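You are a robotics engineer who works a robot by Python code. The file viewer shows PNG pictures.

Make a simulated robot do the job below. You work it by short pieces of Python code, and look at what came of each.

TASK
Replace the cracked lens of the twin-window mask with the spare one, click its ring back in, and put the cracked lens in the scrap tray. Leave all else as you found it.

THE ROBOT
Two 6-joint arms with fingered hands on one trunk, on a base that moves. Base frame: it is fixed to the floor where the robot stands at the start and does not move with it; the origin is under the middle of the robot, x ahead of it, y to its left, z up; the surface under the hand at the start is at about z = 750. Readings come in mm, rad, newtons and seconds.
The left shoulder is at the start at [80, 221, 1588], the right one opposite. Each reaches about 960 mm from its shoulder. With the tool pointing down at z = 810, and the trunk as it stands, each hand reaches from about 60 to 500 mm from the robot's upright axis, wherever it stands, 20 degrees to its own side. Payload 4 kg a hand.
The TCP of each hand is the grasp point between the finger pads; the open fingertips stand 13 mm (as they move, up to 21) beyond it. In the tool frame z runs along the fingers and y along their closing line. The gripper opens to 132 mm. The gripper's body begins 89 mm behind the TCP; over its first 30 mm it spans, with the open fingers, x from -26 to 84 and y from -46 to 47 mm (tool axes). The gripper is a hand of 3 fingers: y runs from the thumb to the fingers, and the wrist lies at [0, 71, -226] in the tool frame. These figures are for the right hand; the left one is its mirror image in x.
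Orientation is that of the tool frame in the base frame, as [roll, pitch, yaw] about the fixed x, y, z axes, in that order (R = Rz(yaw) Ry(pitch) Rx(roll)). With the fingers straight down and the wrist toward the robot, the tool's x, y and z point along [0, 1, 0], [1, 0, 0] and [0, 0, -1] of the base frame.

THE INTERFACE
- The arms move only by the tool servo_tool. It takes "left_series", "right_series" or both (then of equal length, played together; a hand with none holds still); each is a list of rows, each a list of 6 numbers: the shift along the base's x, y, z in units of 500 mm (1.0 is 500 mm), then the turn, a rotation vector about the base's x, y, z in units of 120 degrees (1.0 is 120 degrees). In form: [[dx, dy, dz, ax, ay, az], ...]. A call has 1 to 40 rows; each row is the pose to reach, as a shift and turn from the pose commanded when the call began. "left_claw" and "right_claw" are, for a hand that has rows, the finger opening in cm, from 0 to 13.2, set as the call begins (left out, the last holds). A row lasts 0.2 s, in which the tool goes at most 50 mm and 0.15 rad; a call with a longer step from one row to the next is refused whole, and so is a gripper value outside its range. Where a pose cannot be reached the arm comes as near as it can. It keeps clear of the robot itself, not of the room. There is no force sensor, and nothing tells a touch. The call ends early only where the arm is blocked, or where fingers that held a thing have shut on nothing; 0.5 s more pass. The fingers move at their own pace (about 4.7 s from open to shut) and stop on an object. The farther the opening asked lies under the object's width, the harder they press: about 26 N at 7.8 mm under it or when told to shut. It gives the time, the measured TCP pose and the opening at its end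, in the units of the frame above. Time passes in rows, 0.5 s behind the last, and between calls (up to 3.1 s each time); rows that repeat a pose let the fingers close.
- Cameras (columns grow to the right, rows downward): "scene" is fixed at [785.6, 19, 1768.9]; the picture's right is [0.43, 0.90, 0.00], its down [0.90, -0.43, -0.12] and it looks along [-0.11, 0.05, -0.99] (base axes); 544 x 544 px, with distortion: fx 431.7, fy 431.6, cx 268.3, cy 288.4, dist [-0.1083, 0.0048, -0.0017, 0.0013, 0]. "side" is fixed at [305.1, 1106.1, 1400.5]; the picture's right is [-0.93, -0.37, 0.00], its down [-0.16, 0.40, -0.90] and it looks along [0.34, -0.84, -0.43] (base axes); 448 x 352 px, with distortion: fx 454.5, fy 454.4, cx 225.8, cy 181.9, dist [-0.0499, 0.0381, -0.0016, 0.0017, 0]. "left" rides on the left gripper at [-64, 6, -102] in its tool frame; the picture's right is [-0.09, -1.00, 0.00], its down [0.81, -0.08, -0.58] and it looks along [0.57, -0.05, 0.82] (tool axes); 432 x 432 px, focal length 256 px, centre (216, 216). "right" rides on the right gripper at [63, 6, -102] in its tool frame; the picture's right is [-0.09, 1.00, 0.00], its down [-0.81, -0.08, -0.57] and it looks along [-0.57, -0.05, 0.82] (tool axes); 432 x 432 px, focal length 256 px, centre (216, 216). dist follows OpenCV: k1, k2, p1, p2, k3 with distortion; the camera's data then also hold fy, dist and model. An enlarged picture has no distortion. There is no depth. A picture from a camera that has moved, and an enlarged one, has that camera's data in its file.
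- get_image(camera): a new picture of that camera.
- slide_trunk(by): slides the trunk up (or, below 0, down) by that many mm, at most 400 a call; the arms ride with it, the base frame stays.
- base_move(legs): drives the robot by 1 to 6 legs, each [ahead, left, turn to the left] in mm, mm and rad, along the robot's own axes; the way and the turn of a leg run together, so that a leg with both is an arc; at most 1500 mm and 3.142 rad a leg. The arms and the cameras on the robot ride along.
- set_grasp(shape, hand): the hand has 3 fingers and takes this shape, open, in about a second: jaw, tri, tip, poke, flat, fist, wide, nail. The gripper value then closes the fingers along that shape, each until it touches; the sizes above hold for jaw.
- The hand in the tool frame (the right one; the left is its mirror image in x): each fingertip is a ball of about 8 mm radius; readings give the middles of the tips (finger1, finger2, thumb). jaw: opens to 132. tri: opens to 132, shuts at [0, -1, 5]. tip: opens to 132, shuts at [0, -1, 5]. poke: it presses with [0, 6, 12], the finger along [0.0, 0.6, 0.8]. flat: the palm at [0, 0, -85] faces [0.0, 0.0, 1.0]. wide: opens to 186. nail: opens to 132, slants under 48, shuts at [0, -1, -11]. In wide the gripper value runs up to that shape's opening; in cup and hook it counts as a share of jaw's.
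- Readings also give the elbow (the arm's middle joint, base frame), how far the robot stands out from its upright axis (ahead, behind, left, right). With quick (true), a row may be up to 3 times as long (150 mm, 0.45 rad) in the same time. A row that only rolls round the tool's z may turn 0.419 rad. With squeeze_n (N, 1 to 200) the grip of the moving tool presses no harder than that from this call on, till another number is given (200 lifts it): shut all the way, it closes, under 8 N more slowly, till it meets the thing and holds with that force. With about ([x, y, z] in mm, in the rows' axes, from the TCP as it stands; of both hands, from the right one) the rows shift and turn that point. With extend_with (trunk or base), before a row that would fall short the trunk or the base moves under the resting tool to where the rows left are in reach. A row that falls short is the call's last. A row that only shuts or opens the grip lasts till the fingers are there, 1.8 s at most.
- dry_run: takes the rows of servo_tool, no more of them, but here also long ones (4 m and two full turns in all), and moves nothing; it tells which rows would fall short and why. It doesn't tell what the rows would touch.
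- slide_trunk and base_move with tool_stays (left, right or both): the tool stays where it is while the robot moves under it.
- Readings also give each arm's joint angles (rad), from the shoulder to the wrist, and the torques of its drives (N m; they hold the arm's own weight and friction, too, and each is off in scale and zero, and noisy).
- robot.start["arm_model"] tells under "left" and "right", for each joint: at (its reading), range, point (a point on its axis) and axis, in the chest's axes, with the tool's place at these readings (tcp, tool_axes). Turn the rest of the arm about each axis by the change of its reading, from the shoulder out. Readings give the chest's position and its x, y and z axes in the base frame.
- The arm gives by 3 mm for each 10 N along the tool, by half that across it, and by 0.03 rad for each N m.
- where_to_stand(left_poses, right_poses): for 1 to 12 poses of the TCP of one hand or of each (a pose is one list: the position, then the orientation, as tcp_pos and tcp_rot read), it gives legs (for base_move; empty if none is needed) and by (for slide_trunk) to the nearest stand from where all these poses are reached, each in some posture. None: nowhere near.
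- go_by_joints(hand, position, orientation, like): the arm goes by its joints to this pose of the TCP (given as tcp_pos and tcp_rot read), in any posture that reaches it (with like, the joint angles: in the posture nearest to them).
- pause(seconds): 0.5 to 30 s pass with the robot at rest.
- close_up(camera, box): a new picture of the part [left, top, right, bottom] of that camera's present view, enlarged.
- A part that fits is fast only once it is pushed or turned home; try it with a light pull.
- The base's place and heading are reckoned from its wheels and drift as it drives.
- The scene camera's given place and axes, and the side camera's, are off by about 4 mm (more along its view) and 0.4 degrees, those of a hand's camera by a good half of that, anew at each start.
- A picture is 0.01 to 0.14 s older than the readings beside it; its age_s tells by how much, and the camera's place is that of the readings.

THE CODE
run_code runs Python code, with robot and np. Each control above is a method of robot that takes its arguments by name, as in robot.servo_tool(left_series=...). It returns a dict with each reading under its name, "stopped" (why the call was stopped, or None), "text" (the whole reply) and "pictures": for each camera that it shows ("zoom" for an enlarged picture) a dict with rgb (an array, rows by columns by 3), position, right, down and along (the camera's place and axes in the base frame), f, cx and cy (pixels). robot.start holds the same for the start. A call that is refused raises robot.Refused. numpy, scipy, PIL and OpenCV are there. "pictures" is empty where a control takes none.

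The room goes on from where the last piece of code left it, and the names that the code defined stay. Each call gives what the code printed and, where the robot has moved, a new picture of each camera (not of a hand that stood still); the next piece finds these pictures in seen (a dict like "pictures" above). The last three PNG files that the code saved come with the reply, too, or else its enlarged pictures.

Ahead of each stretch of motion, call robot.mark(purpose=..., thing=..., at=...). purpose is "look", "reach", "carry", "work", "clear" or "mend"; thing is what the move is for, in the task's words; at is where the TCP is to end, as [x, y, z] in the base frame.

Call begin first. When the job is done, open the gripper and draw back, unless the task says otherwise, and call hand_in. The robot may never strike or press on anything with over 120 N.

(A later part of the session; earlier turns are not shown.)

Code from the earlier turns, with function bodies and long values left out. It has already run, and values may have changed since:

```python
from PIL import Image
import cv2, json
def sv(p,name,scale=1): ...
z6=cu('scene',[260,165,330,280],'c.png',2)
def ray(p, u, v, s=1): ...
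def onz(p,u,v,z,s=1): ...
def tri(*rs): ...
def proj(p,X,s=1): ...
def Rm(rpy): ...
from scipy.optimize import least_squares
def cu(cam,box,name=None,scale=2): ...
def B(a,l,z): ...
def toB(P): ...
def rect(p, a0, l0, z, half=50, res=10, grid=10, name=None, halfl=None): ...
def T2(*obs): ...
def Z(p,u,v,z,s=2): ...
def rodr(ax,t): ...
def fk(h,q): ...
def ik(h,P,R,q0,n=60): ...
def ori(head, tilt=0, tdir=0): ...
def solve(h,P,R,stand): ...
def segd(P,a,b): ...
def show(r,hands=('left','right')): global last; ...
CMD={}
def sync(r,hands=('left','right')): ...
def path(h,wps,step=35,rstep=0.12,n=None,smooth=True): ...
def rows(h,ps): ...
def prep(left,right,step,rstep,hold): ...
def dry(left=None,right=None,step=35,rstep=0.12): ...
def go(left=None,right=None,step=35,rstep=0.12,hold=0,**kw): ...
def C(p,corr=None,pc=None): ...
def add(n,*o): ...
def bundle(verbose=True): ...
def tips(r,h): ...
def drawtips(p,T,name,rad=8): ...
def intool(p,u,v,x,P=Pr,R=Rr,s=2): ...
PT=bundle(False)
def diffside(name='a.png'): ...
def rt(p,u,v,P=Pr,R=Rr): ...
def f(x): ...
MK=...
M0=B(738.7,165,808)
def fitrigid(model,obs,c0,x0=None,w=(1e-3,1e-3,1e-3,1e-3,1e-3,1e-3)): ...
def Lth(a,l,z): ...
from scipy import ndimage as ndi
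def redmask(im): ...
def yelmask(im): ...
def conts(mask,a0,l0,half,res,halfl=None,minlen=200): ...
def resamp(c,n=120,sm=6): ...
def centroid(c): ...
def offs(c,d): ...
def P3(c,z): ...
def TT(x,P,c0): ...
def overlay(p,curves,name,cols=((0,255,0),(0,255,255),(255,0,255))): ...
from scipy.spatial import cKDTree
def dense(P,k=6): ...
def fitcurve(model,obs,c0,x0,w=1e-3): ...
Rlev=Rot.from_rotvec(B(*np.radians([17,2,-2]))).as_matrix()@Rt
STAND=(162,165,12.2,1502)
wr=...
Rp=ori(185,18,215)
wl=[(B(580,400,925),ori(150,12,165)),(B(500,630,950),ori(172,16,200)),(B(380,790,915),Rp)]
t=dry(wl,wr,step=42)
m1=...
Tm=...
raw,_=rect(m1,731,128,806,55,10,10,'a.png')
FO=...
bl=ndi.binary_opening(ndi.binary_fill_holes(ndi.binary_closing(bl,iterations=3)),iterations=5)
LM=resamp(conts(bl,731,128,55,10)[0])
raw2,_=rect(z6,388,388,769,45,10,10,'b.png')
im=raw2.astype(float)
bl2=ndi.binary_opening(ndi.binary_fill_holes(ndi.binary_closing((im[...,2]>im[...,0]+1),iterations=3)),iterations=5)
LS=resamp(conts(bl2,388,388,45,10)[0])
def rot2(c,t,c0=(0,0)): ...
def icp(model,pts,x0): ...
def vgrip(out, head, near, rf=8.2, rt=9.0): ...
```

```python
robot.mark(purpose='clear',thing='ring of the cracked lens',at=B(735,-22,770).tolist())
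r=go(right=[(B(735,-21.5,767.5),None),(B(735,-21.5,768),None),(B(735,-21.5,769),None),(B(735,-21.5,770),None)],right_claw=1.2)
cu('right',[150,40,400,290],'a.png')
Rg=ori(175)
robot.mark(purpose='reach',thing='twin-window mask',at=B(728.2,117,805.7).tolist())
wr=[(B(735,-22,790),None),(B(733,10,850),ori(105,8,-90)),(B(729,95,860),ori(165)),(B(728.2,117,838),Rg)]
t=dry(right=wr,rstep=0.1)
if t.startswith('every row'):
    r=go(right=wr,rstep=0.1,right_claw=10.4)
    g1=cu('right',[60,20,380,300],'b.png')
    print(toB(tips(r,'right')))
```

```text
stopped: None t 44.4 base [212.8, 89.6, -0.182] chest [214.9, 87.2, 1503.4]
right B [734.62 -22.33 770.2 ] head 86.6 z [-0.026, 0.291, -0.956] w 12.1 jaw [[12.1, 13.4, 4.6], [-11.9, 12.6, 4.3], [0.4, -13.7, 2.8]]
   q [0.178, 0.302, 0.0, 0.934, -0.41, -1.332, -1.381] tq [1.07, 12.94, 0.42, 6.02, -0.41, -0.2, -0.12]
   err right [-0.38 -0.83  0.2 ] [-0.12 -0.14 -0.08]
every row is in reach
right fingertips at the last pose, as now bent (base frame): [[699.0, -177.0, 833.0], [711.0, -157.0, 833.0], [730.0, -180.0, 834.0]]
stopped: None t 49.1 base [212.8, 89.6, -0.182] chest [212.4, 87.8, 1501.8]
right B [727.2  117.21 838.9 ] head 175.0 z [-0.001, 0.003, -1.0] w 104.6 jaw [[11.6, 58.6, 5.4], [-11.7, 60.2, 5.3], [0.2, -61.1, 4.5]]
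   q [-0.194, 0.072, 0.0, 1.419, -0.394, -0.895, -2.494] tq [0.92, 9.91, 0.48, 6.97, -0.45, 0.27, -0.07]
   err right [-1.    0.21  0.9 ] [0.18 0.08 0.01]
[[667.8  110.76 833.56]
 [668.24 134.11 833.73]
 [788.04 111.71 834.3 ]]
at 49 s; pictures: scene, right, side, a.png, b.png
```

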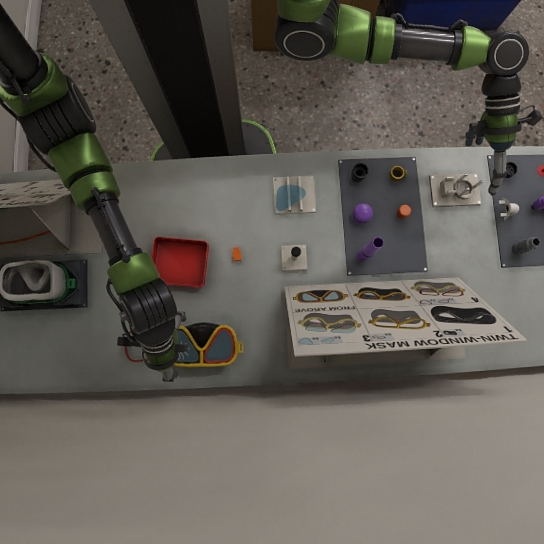

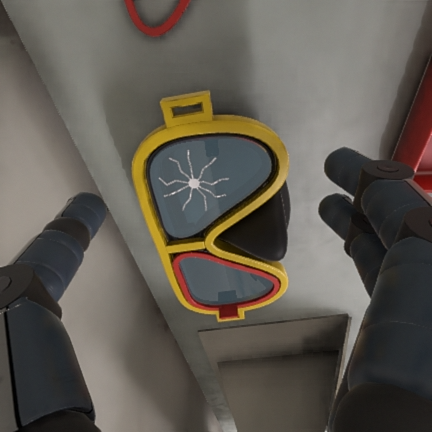

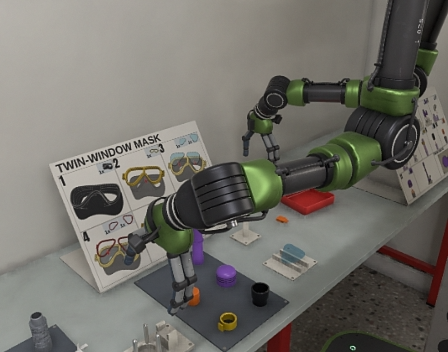

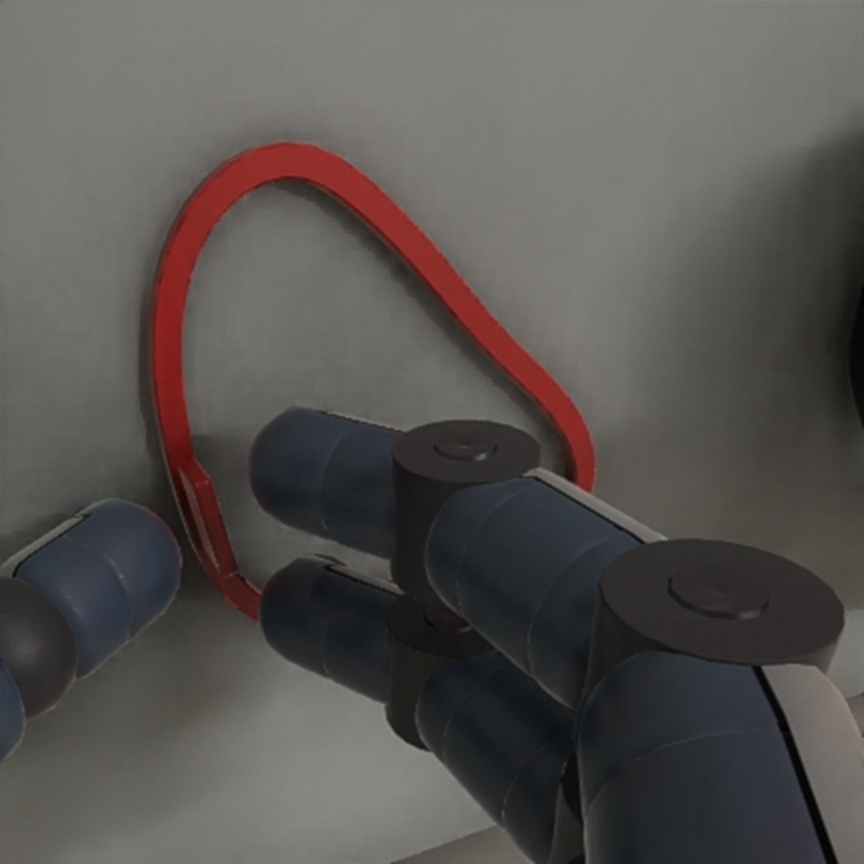

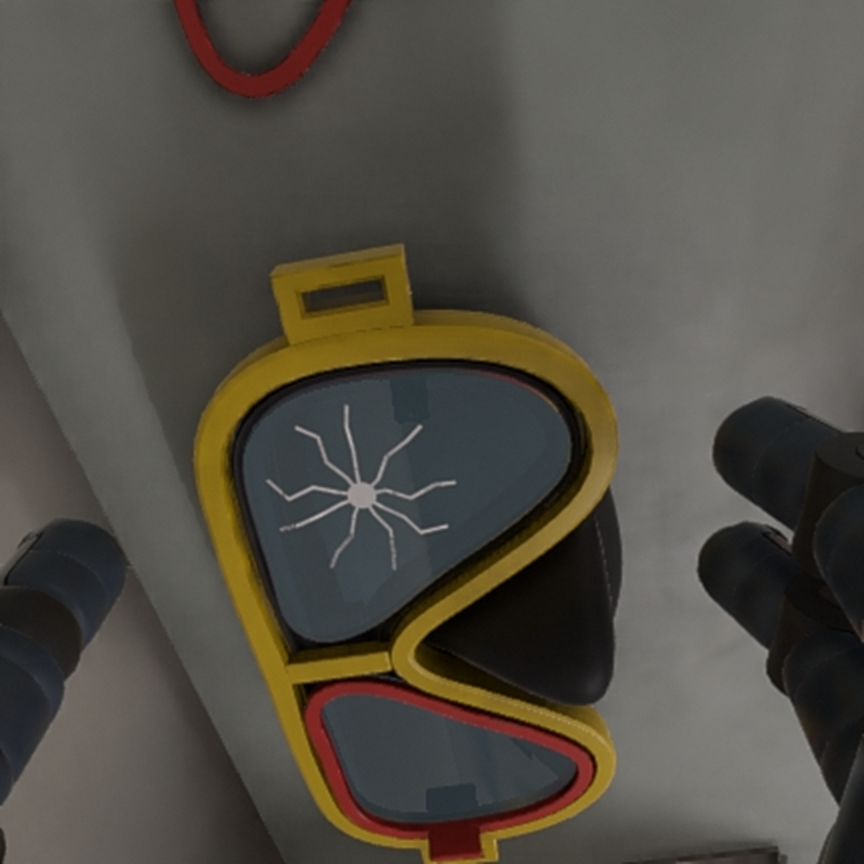

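```python
Tg=fitrigid(MK,[('bk3',g1,404,251),('bk4',g1,270,276),('crack',g1,362,495),('c1',g1,456,482),('c2',g1,421,426),('c3',g1,448,527),('c4',g1,395,569),('c5',g1,346,405),('br1',g1,389,654)],M0)
print(toB(Tg(MK['crack'])),toB(Tm(MK['crack'])))
overlay(g1,[P3(LM,806),P3(FO,806)],'a.png')
```

```text
shift [-3.89  3.69  1.51] rot [ 0.6  -1.33 -1.34] res [0.26 0.07 0.07 0.05 0.17 0.17 0.18 0.1  0.25]
[739.02 122.36 807.56] [737.75 121.78 806.43]
at 49 s; pictures: a.png
```

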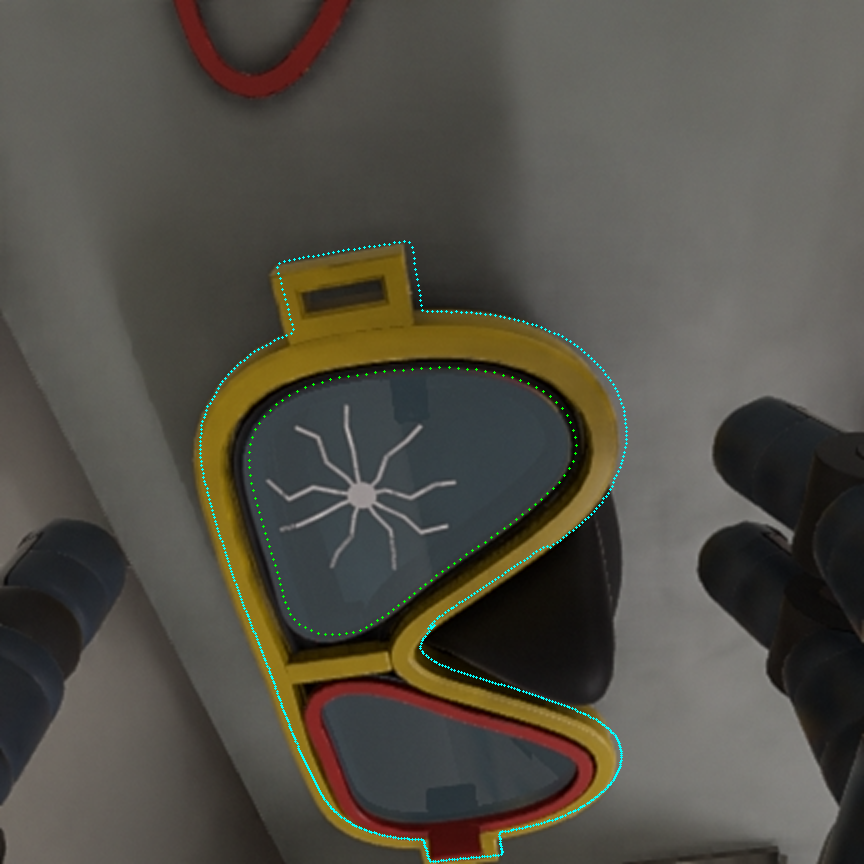

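```python
r=go(right=[(B(729.3,117.3,812),None),(B(729.3,117.3,806.5),None)],step=14)
r=go(right=[(B(729.3,117.3,806.5),None)],hold=3,right_claw=7.6)
print(toB(tips(r,'right')))
g2=cu('right',[60,60,380,380],'b.png');rdg=last
```

```text
stopped: None t 50.2 base [212.8, 89.6, -0.182] chest [212.4, 87.7, 1501.8]
right B [728.62 119.   807.7 ] head 175.0 z [-0.001, 0.003, -1.0] w 104.6 jaw [[11.6, 58.6, 5.4], [-11.7, 60.2, 5.3], [0.2, -61.1, 4.5]]
   q [-0.194, 0.098, 0.0, 1.293, -0.431, -0.805, -2.44] tq [0.79, 10.22, 0.56, 6.61, -0.46, 0.35, -0.06]
   err right [-0.68  1.7   1.2 ] [0.18 0.08 0.01]
stopped: None t 52.3 base [212.8, 89.6, -0.182] chest [212.4, 87.7, 1501.8]
right B [729.11 118.34 808.7 ] head 175.0 z [-0.003, 0.003, -1.0] w 79.5 jaw [[12.8, 47.3, 4.7], [-11.6, 46.2, 4.8], [0.5, -49.2, 4.0]]
   q [-0.192, 0.099, 0.0, 1.292, -0.429, -0.803, -2.442] tq [1.1, 11.11, 0.71, 7.17, -0.49, 0.34, -0.1]
   err right [-0.19  1.04  2.2 ] [0.19 0.19 0.01]
[[680.86 109.71 804.13]
 [684.08 133.92 804.1 ]
 [778.07 113.58 804.52]]
at 52 s; pictures: scene, right, side, b.png
```

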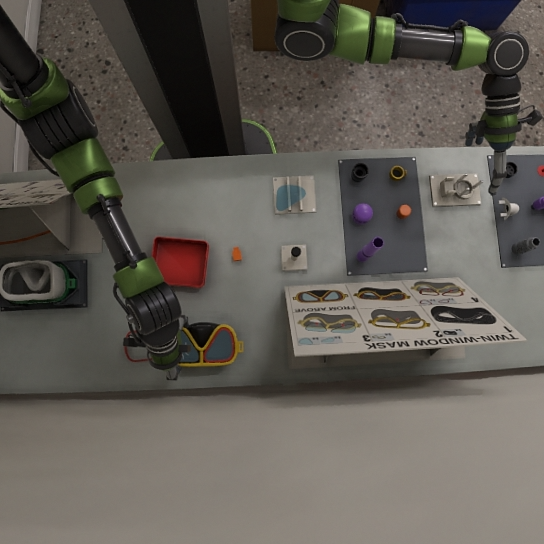

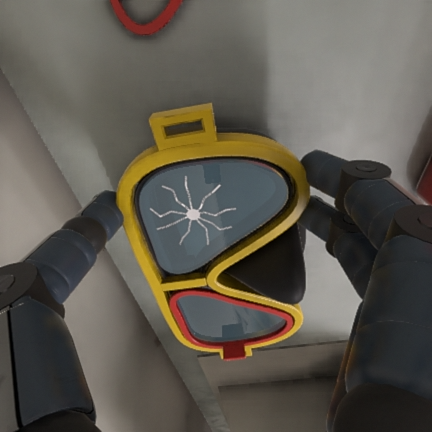

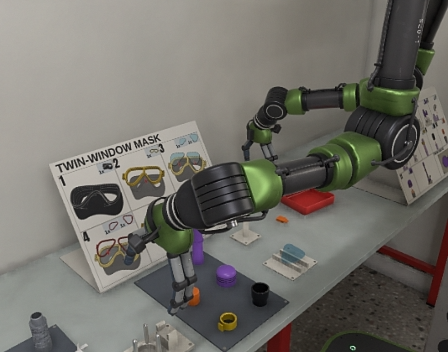

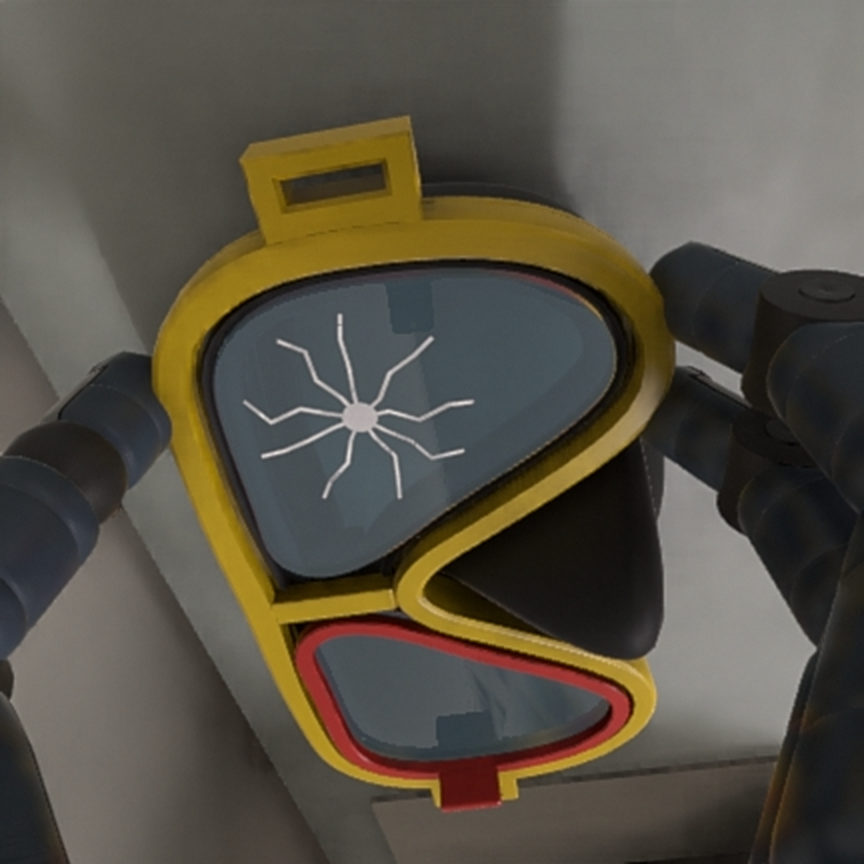

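```python
ob2=[('bk3',411,122),('bk4',239,161),('crack',359,417),('c1',473,403),('c2',433,338),('c3',464,451),('c4',400,498),('c5',340,314),('br1',394,593)]
Tg2=fitrigid(MK,[(n,g2,u,v) for n,u,v in ob2],M0)
robot.mark(purpose='carry',thing='twin-window mask',at=B(530,379,812).tolist())
r=go(right=[(B(729.3,117.3,806.6),None),(B(729.3,117.3,807),None),(B(729.3,117.3,813),None),(B(725,118,840),None)],step=14,right_claw=7.0)
g3=cu('right',[60,60,380,380],'b.png')
def diffim(p,q,name):
    a=np.asarray(p['rgb']);b=np.asarray(q['rgb'])
    im=Image.fromarray(np.dstack([a[...,0],b[...,0],b[...,0]]).astype(np.uint8));im.resize((im.width*2,im.height*2)).save(name)
diffim(g2,g3,'a.png')
```

```text
shift [-3.56  2.38  1.59] rot [ 0.42 -1.71 -1.  ] res [0.51 0.2  0.04 0.54 0.19 0.27 0.35 0.14 0.41]
stopped: None t 54.0 base [212.8, 89.6, -0.182] chest [212.4, 87.7, 1501.8]
right B [725.43 118.85 840.2 ] head 175.0 z [-0.001, 0.001, -1.0] w 77.2 jaw [[12.8, 47.3, 4.7], [-11.6, 46.2, 4.8], [0.0, -48.1, 4.3]]
   q [-0.197, 0.068, 0.0, 1.426, -0.398, -0.899, -2.491] tq [1.25, 10.46, 0.43, 7.83, -0.38, 0.3, -0.14]
   err right [0.43 0.85 0.2 ] [0.07 0.09 0.01]
at 54 s; pictures: scene, right, side, b.png, a.png
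```

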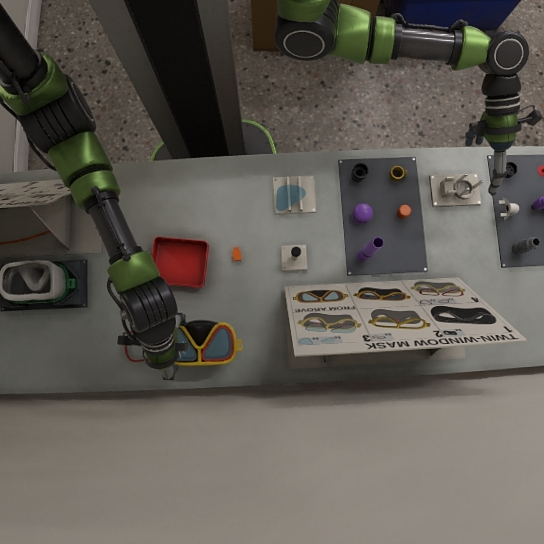

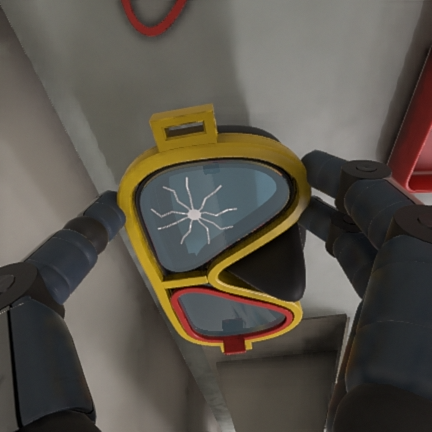

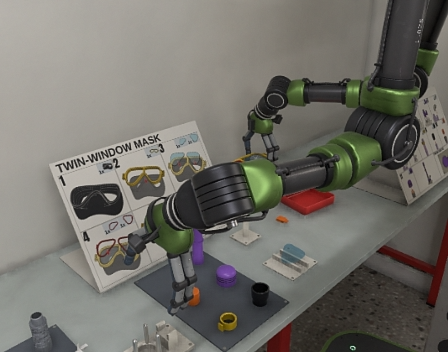

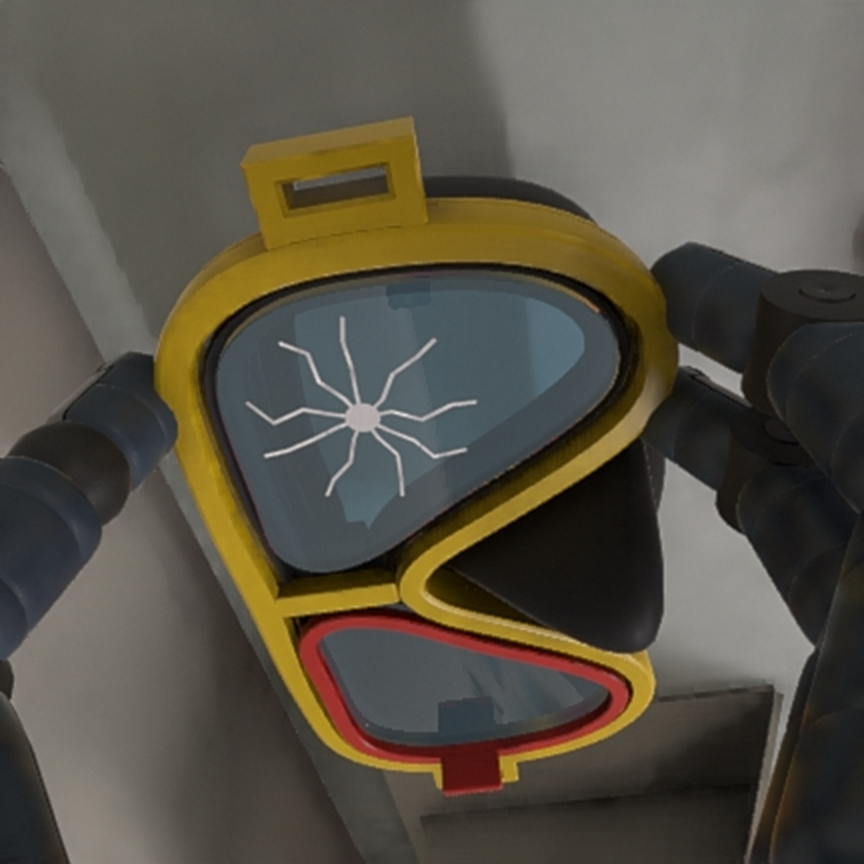

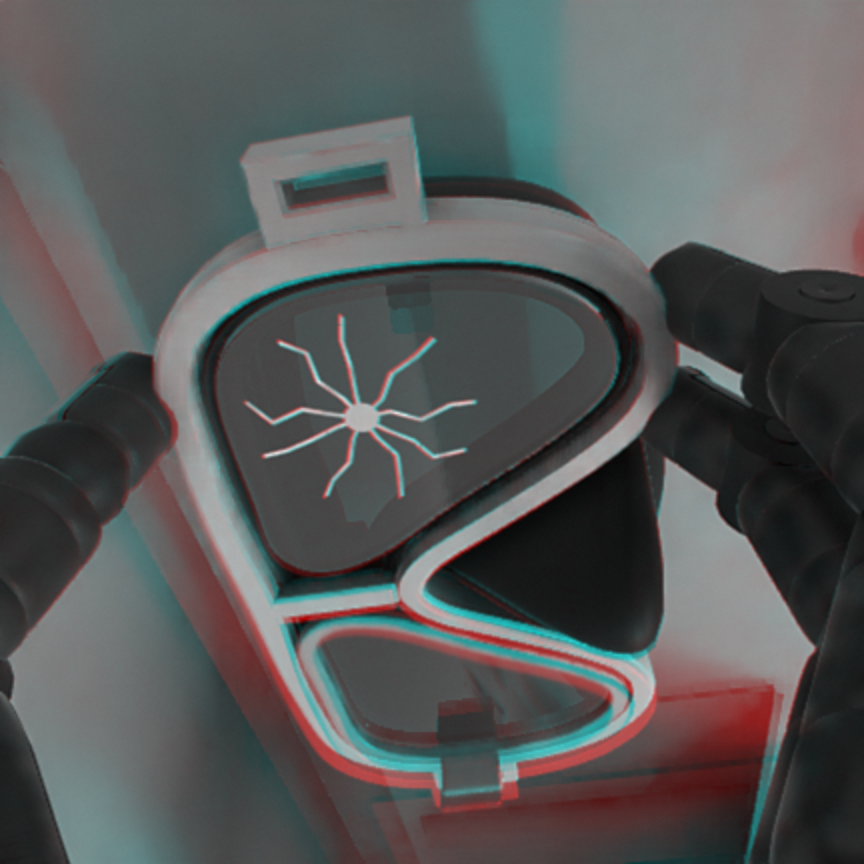

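```python
s=least_squares(lambda x:Tm(x)-B(733.3,125.2,806.3),B(739,122,806));LC=s.x;print(toB(LC))
ob3=[('bk3',414,124),('bk4',240,163),('crack',362,417),('c1',476,402),('c2',436,340),('c3',467,450),('c4',403,495),('c5',342,317),('br1',396,587),('tabg1',499,789),('tabg2',446,793),('bk1',517,781),('bk2',437,787)]
Tg3=fitrigid(MK,[(n,g3,u,v) for n,u,v in ob3],M0)
def campose2tcp(p):
    # tcp pose implied by a picture's own camera data
    M=np.c_[p['right'],p['down'],p['along']];R=M@CM.T;return np.array(p['position'])-R@CP,R
R_=Rm(last['right_tcp_rot']);CM=R_.T@np.c_[g3['right'],g3['down'],g3['along']];CP=R_.T@(g3['position']-np.array(last['right_tcp_pos']))
P_,R_=campose2tcp(g3);lct=R_.T@(Tg3(LC)-P_);print(lct,CP)
POST=B(533.0,387.5,829.6)
Rpo=ori(191.5,2,-75)
Pp=POST-Rpo@lct;Pp[2]=903;print(toB(Pp))
wr=[(B(690,128,880),ori(177,2,-90)),(B(590,215,905),ori(184,2,-80)),(Pp-B(-6,18,0),Rpo),(Pp,Rpo)]
t=dry(right=wr,step=28)
if t.startswith('every row'):
    r=go(right=wr,step=28)
    g4=cu('right',[60,60,380,380],'b.png')
    m2=cu('scene',[260,205,370,295],'a.png')
    l10=cu('left',[160,330,330,432],'c.png')
```

```text
[739.41 122.08 806.3 ]
shift [-7.46  3.52 32.42] rot [-2.73  0.48 -1.26] res [0.59 0.25 0.18 0.43 0.14 0.32 0.19 0.18 0.85 0.45 0.88 0.45 0.26]
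[-7.17 -4.97 -0.58] [  62.27    5.61 -102.05]
[529.55 379.51 903.  ]
every row is in reach
right fingertips at the last pose, as now bent (base frame): [[586.0, 143.0, 898.0], [591.0, 167.0, 899.0], [682.0, 137.0, 899.0]]
stopped: None t 57.2 base [212.8, 89.6, -0.182] chest [214.1, 89.9, 1502.0]
right B [529.19 379.63 901.9 ] head -168.6 z [-0.006, 0.034, -0.999] w 77.2 jaw [[12.8, 47.3, 4.7], [-11.6, 46.2, 4.8], [0.0, -48.1, 4.3]]
   q [-0.939, 0.127, 0.0, 1.532, -0.565, -1.237, -2.105] tq [0.72, 11.87, 0.56, 7.38, -0.49, 0.33, -0.01]
   err right [-0.36  0.12 -1.1 ] [ 0.04 -0.15 -0.1 ]
at 57 s; pictures: scene, right, side, b.png, a.png, c.png
```

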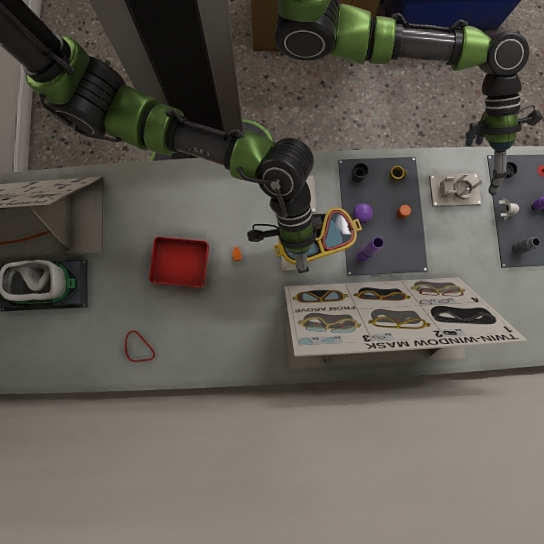

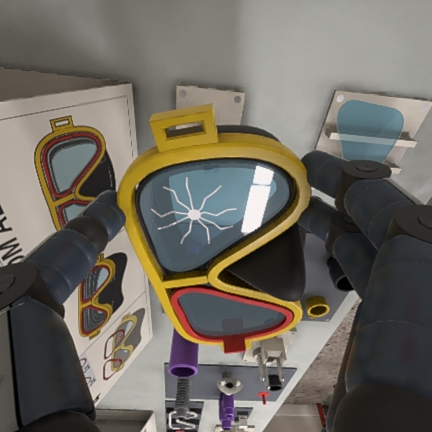

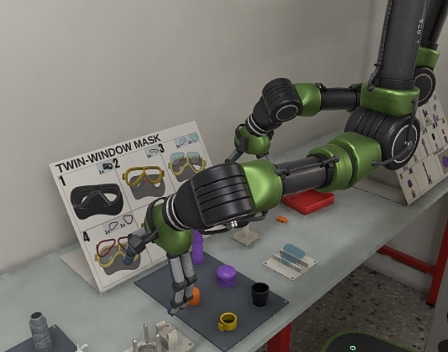

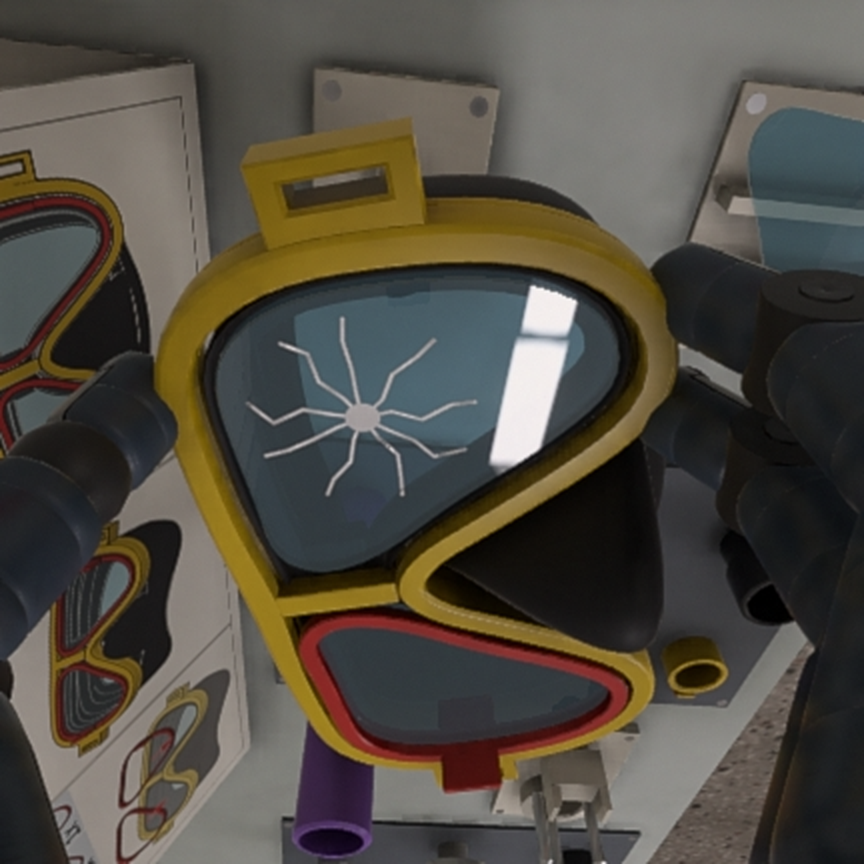

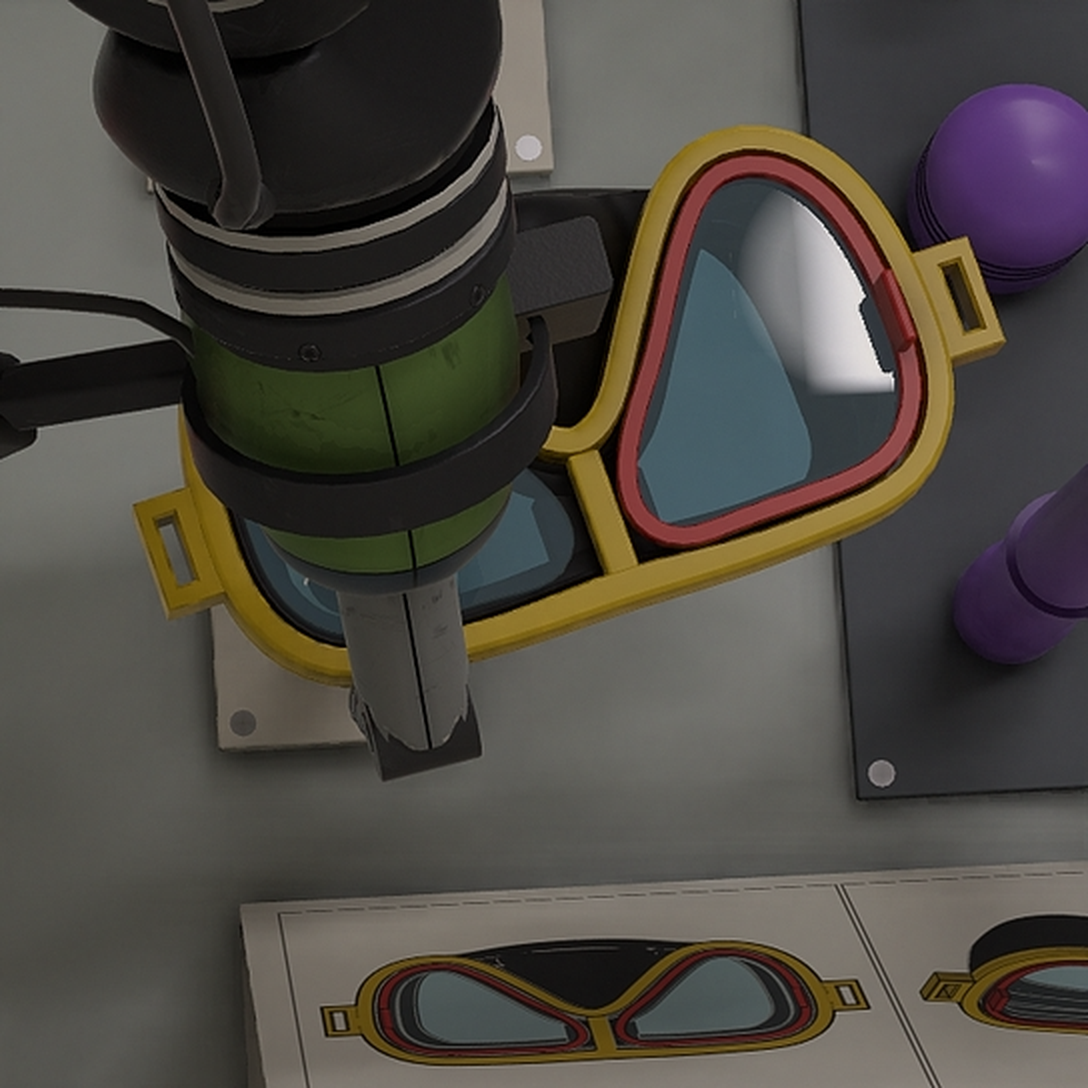

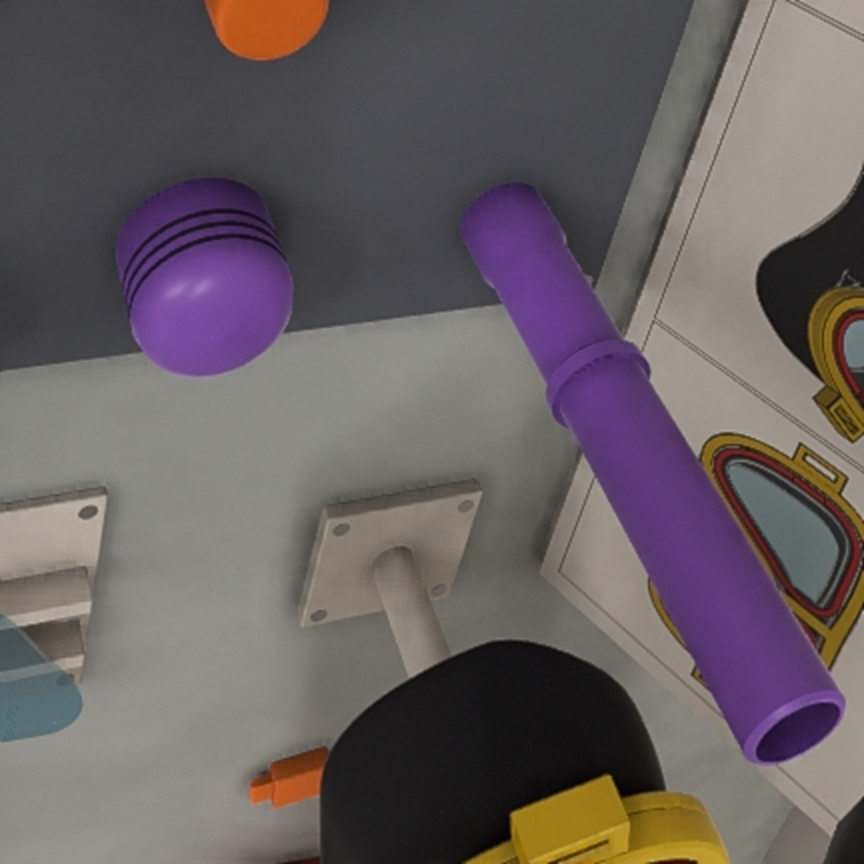

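```python
print('R cam screws',Z(g4,479,106,756),Z(g4,332,90,756),Z(g4,756,102,755.6),' expected',toB(PT['ps1']),toB(PT['rs4']))
print('L cam',Z(l10,318,615,756),Z(l10,341,529,756),Z(l10,465,505,756),toB(PT['ps3']))
T4=fitrigid(MK,[(n,g4,u,v) for n,u,v in ob3]+[('bk1',m2,968,237),('bk2',m2,1005,342),('bk3',m2,133,505),('bk4',m2,169,612),('br1',m2,568,459)],M0,x0=[-220,260,95,0,0,15])
print('lens centre',toB(T4(LC)))
def inv(T,P): return least_squares(lambda x:T(x)-P,M0).x
for zz in (848,860):
    print([ (toB(inv(T4,onz(C(m2),u,v,zz,2)))*[1,-1,1]+[0,330,0]).round(1).tolist() for u,v in [(702,250),(750,305),(790,380),(810,440),(803,475)]])
```

```text
R cam screws [510.3 364.2 756. ] [558.2 364.5 756. ] [420.2 353.5 755.6]  expected [508.89 363.8  756.29] [417.71 353.47 755.71]
L cam [510.9 357.  756. ] [510.9 405.5 756. ] [559.3 405.8 756. ] [556.69 411.72 756.07]
shift [-218.03  263.23   95.08] rot [-0.76  0.51 15.46] res [0.69 0.16 0.19 0.44 0.12 0.34 0.15 0.17 0.86 0.48 0.83 0.42 0.39 0.45 0.27 0.14 0.21 0.34]
lens centre [532.78 387.03 901.88]
[[701.4, 113.6, 753.1], [716.6, 107.7, 753.4], [735.4, 105.0, 753.6], [749.5, 105.3, 753.7], [756.5, 109.4, 753.8]]
[[703.9, 116.6, 765.1], [718.9, 110.7, 765.4], [737.4, 108.0, 765.6], [751.4, 108.3, 765.7], [758.2, 112.4, 765.7]]
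at 57 s; pictures: none, as the robot has not moved
```

```python
pa,pl_=530.3,379.8
robot.mark(purpose='work',thing='cracked lens',at=B(pa,pl_,812).tolist())
wr=[(B(pa,pl_,z),None) for z in (892,875,858,845,838,834.5,832,830,828,826,824)]
r=go(right=wr)
g5=cu('right',[60,60,380,380],'b.png')
diffim(g4,g5,'a.png')
l11=cu('left',[190,330,310,432],'c.png')
```

```text
stopped: None t 60.0 base [212.8, 89.6, -0.182] chest [214.0, 89.5, 1502.0]
right B [529.44 379.29 824.2 ] head -168.4 z [-0.012, 0.035, -0.999] w 77.2 jaw [[12.8, 47.3, 4.7], [-11.6, 46.2, 4.8], [0.0, -48.1, 4.3]]
   q [-0.937, 0.161, 0.0, 1.262, -0.627, -1.038, -1.96] tq [0.65, 12.46, 0.53, 6.87, -0.6, 0.24, 0.0]
   err right [-0.86 -0.51  0.2 ] [0.09 0.16 0.08]
at 60 s; pictures: scene, right, side, b.png, a.png, c.png
```

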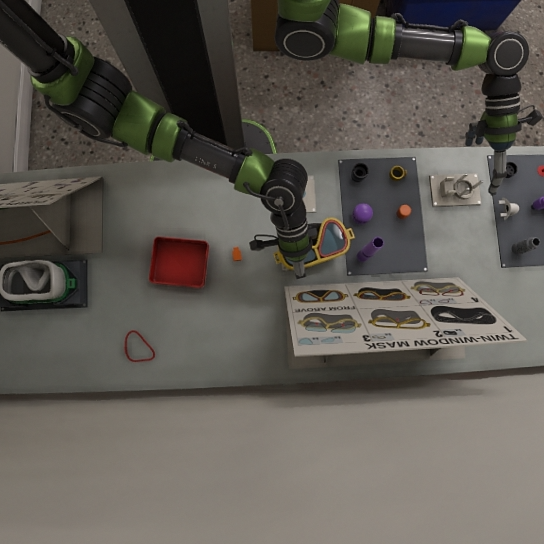

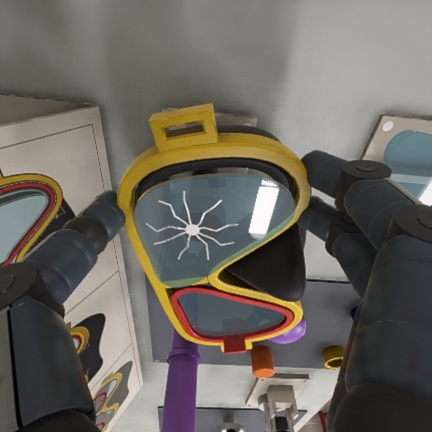

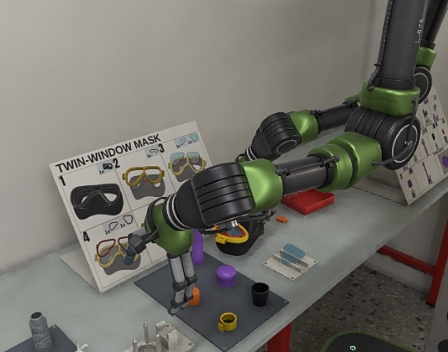

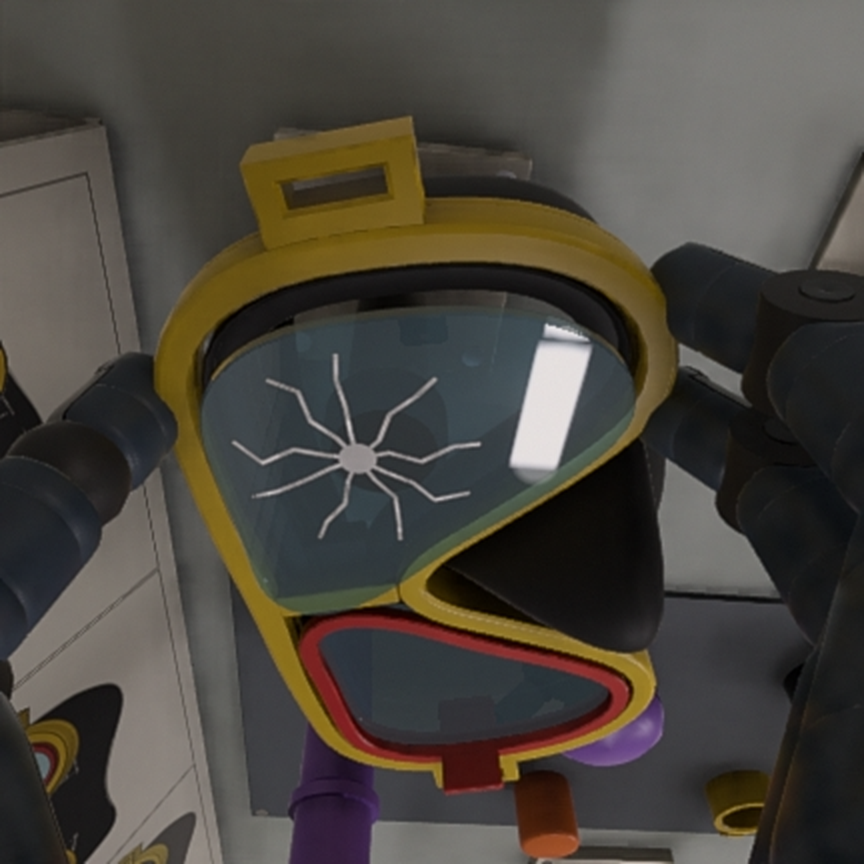

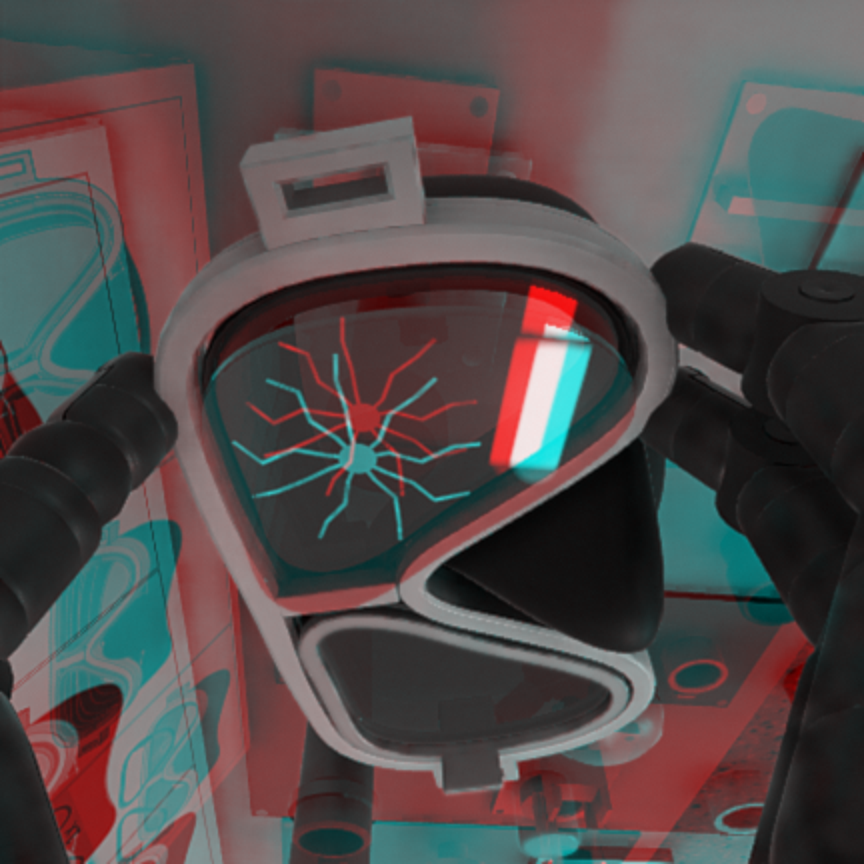

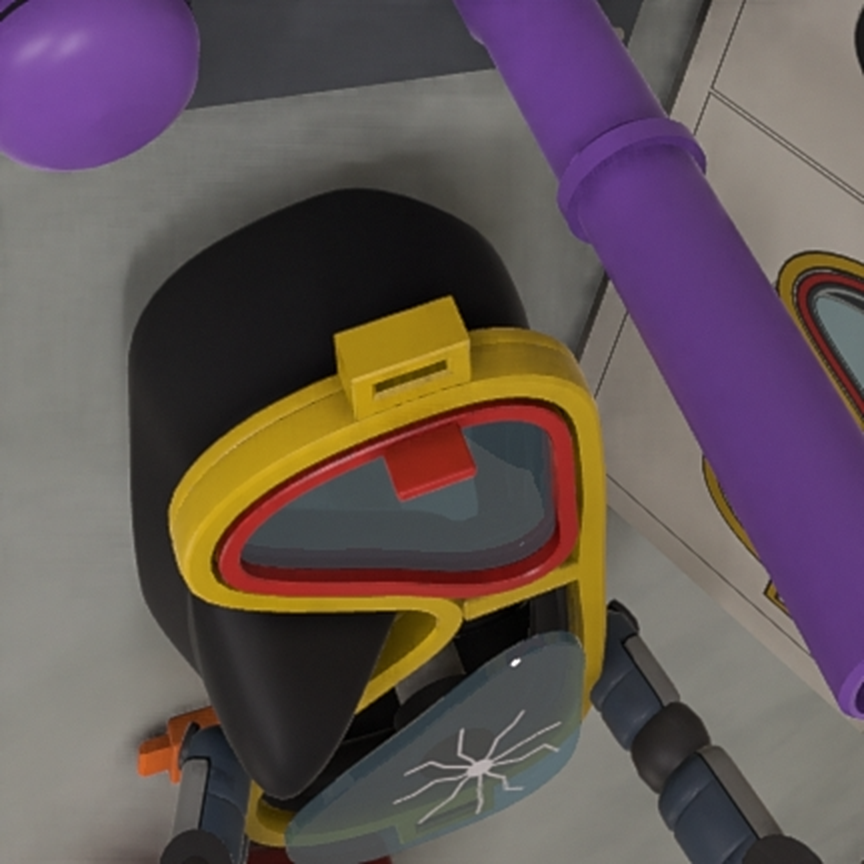

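```python
Rp0=ori(191.5)
wr=[(B(pa,pl_,818),ori(191.5,1,-75)),(B(pa,pl_,814.5),Rp0),(B(pa,pl_,812.3),Rp0),(B(pa,pl_,810.7),Rp0)]
r=go(right=wr)
g6=cu('right',[60,60,380,380],'b.png');rd6=last
diffim(g5,g6,'a.png')
cu('side',[205,205,285,270],'c.png');
```

```text
stopped: None t 61.1 base [212.8, 89.6, -0.182] chest [214.5, 89.0, 1501.9]
right B [529.67 380.04 813.1 ] head -168.4 z [-0.001, 0.003, -1.0] w 77.2 jaw [[12.8, 47.3, 4.7], [-11.6, 46.2, 4.8], [0.0, -48.1, 4.3]]
   q [-0.949, 0.19, 0.0, 1.187, -0.658, -1.033, -1.934] tq [0.12, 11.8, 0.48, 5.87, -0.39, 0.28, -0.02]
   err right [-0.63  0.24  2.4 ] [0.16 0.07 0.07]
at 61 s; pictures: scene, right, side, b.png, a.png, c.png
```

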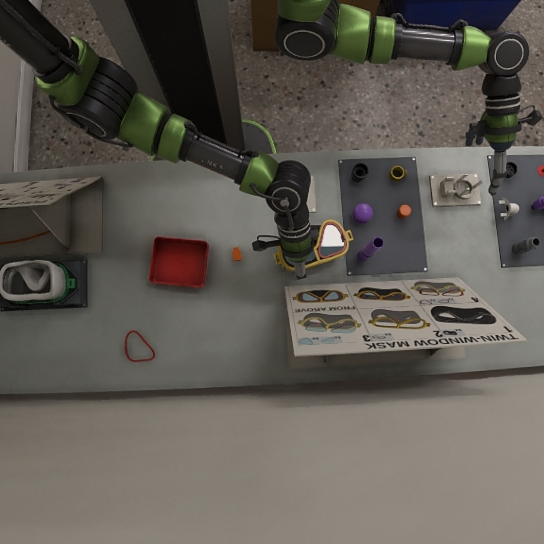

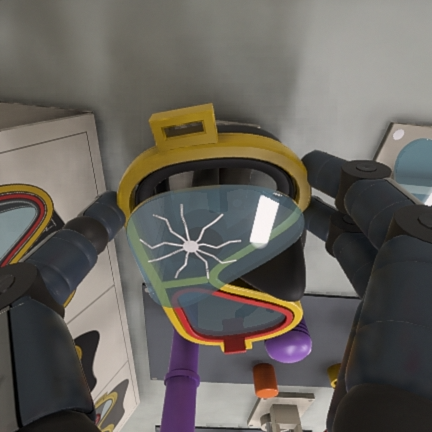

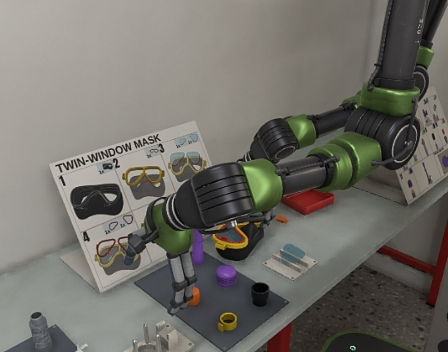

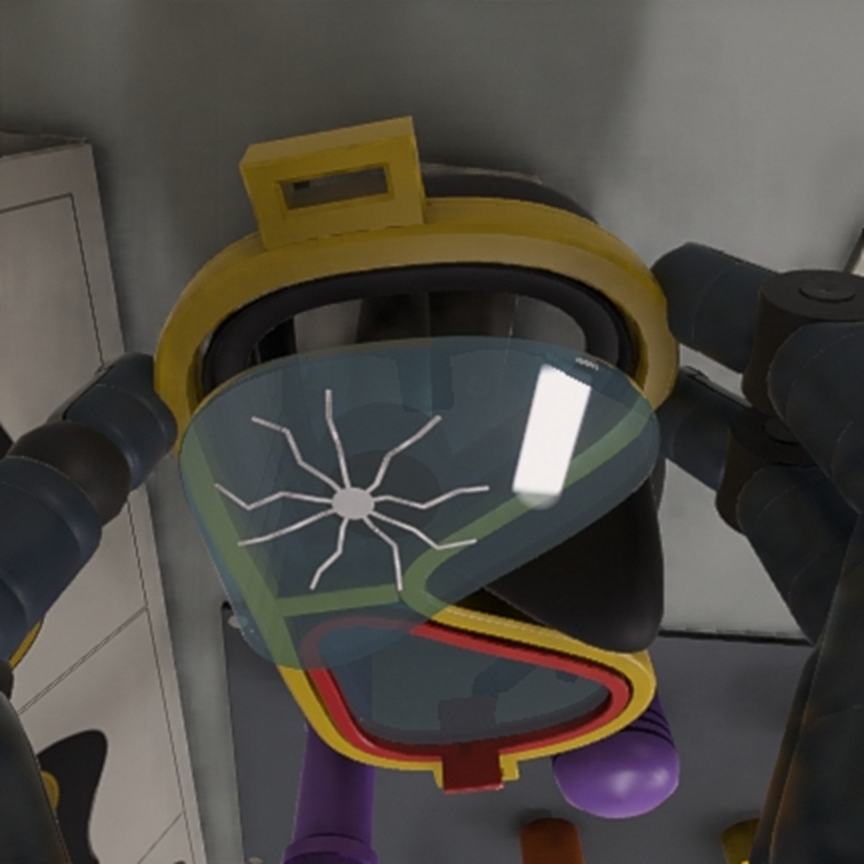

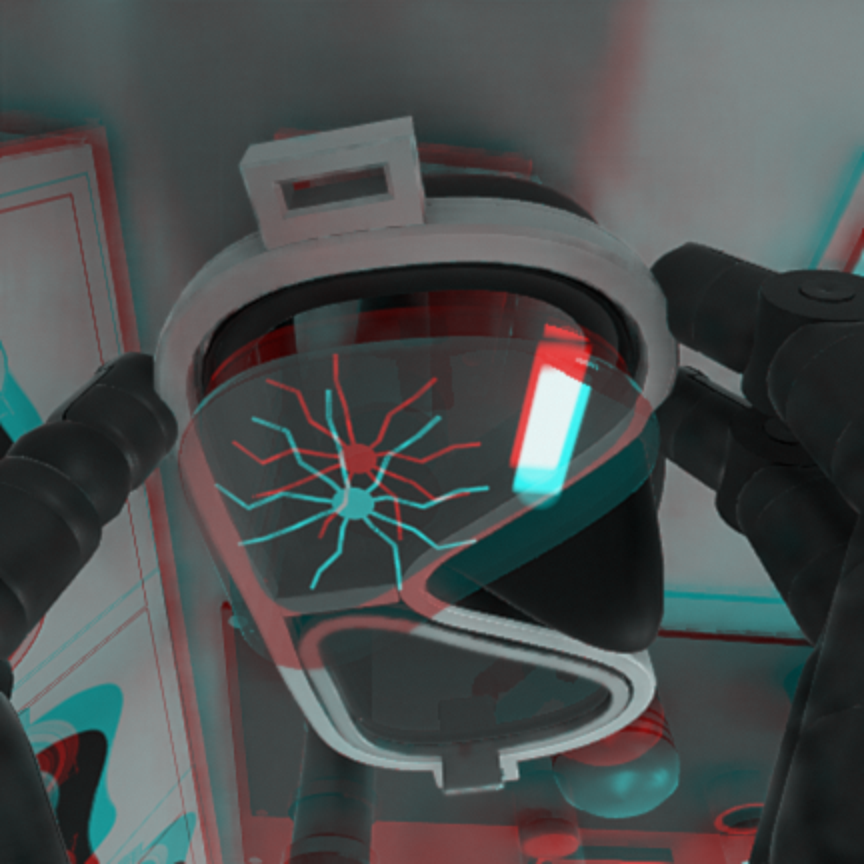

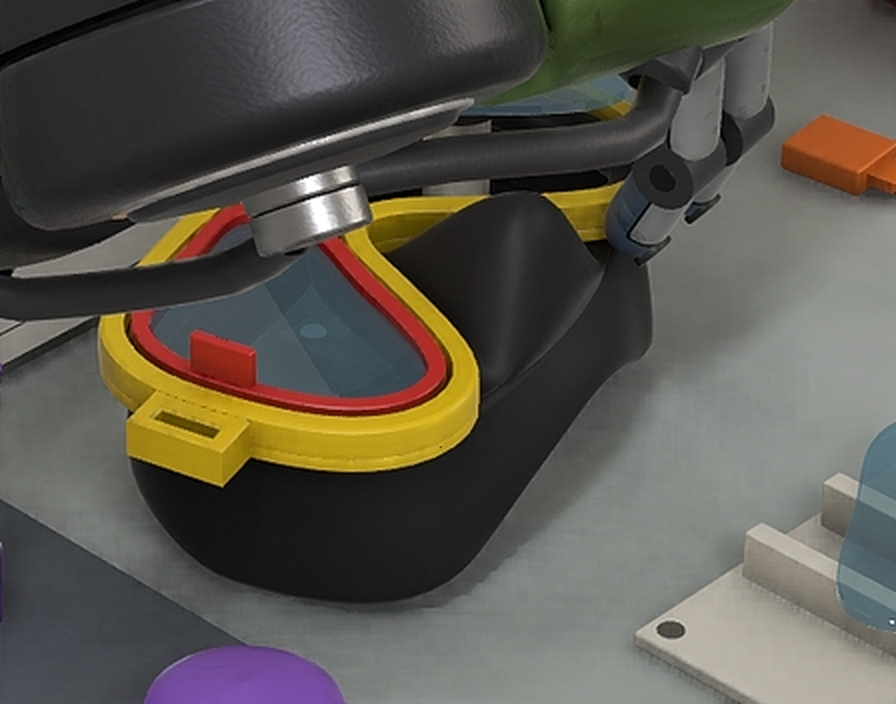

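```python
xi,_=icp(LS,LM,[*centroid(LM),90])
LSm=rot2(LS-centroid(LS),xi[2])+xi[:2]
LENS=np.array([inv(Tm,p) for p in P3(LSm,805.2)])
ob6=[('crack',353,502),('c1',489,488),('c2',439,417),('c3',477,541),('c4',400,590),('c5',328,390)]
ob5=[('crack',358,458),('c1',481,444),('c2',436,379),('c3',470,492),('c4',400,540),('c5',335,353)]
Tl=fitrigid(MK,[(n,g6,u,v) for n,u,v in ob6],LC,x0=[-206,265,26,0,0,15],w=np.array([1e-3,1e-3,1e-3,3,3,1e-3]))
Tl5=fitrigid(MK,[(n,g5,u,v) for n,u,v in ob5],LC,x0=[-206,265,26,0,0,15],w=np.array([1e-3,1e-3,1e-3,3,3,1e-3]))
print(toB(Tl(LC)),toB(Tl5(LC)),toB(campose2tcp(g6)[0]),toB(campose2tcp(g5)[0]))
overlay(g6,[Tl(LENS)],'a.png')
out=toB(Tl(LENS))[:,:2]
for hd in (191.5,190): print(vgrip(out,hd,[495,372]))
```

```text
shift [-205.48  266.08   26.39] rot [ 0.    0.   15.42] res [0.12 0.11 0.18 0.06 0.06 0.09]
shift [-207.14  266.4    27.95] rot [ 0.   -0.   15.38] res [0.23 0.12 0.14 0.24 0.17 0.18]
[533.93 388.15 832.69] [532.27 388.48 834.25] [530.66 379.62 810.25] [528.72 379.44 823.45]
(array([532.23, 378.66]), np.float64(66.20971060363411))
(array([532.26, 378.06]), np.float64(66.0204421593088))
at 61 s; pictures: a.png
```

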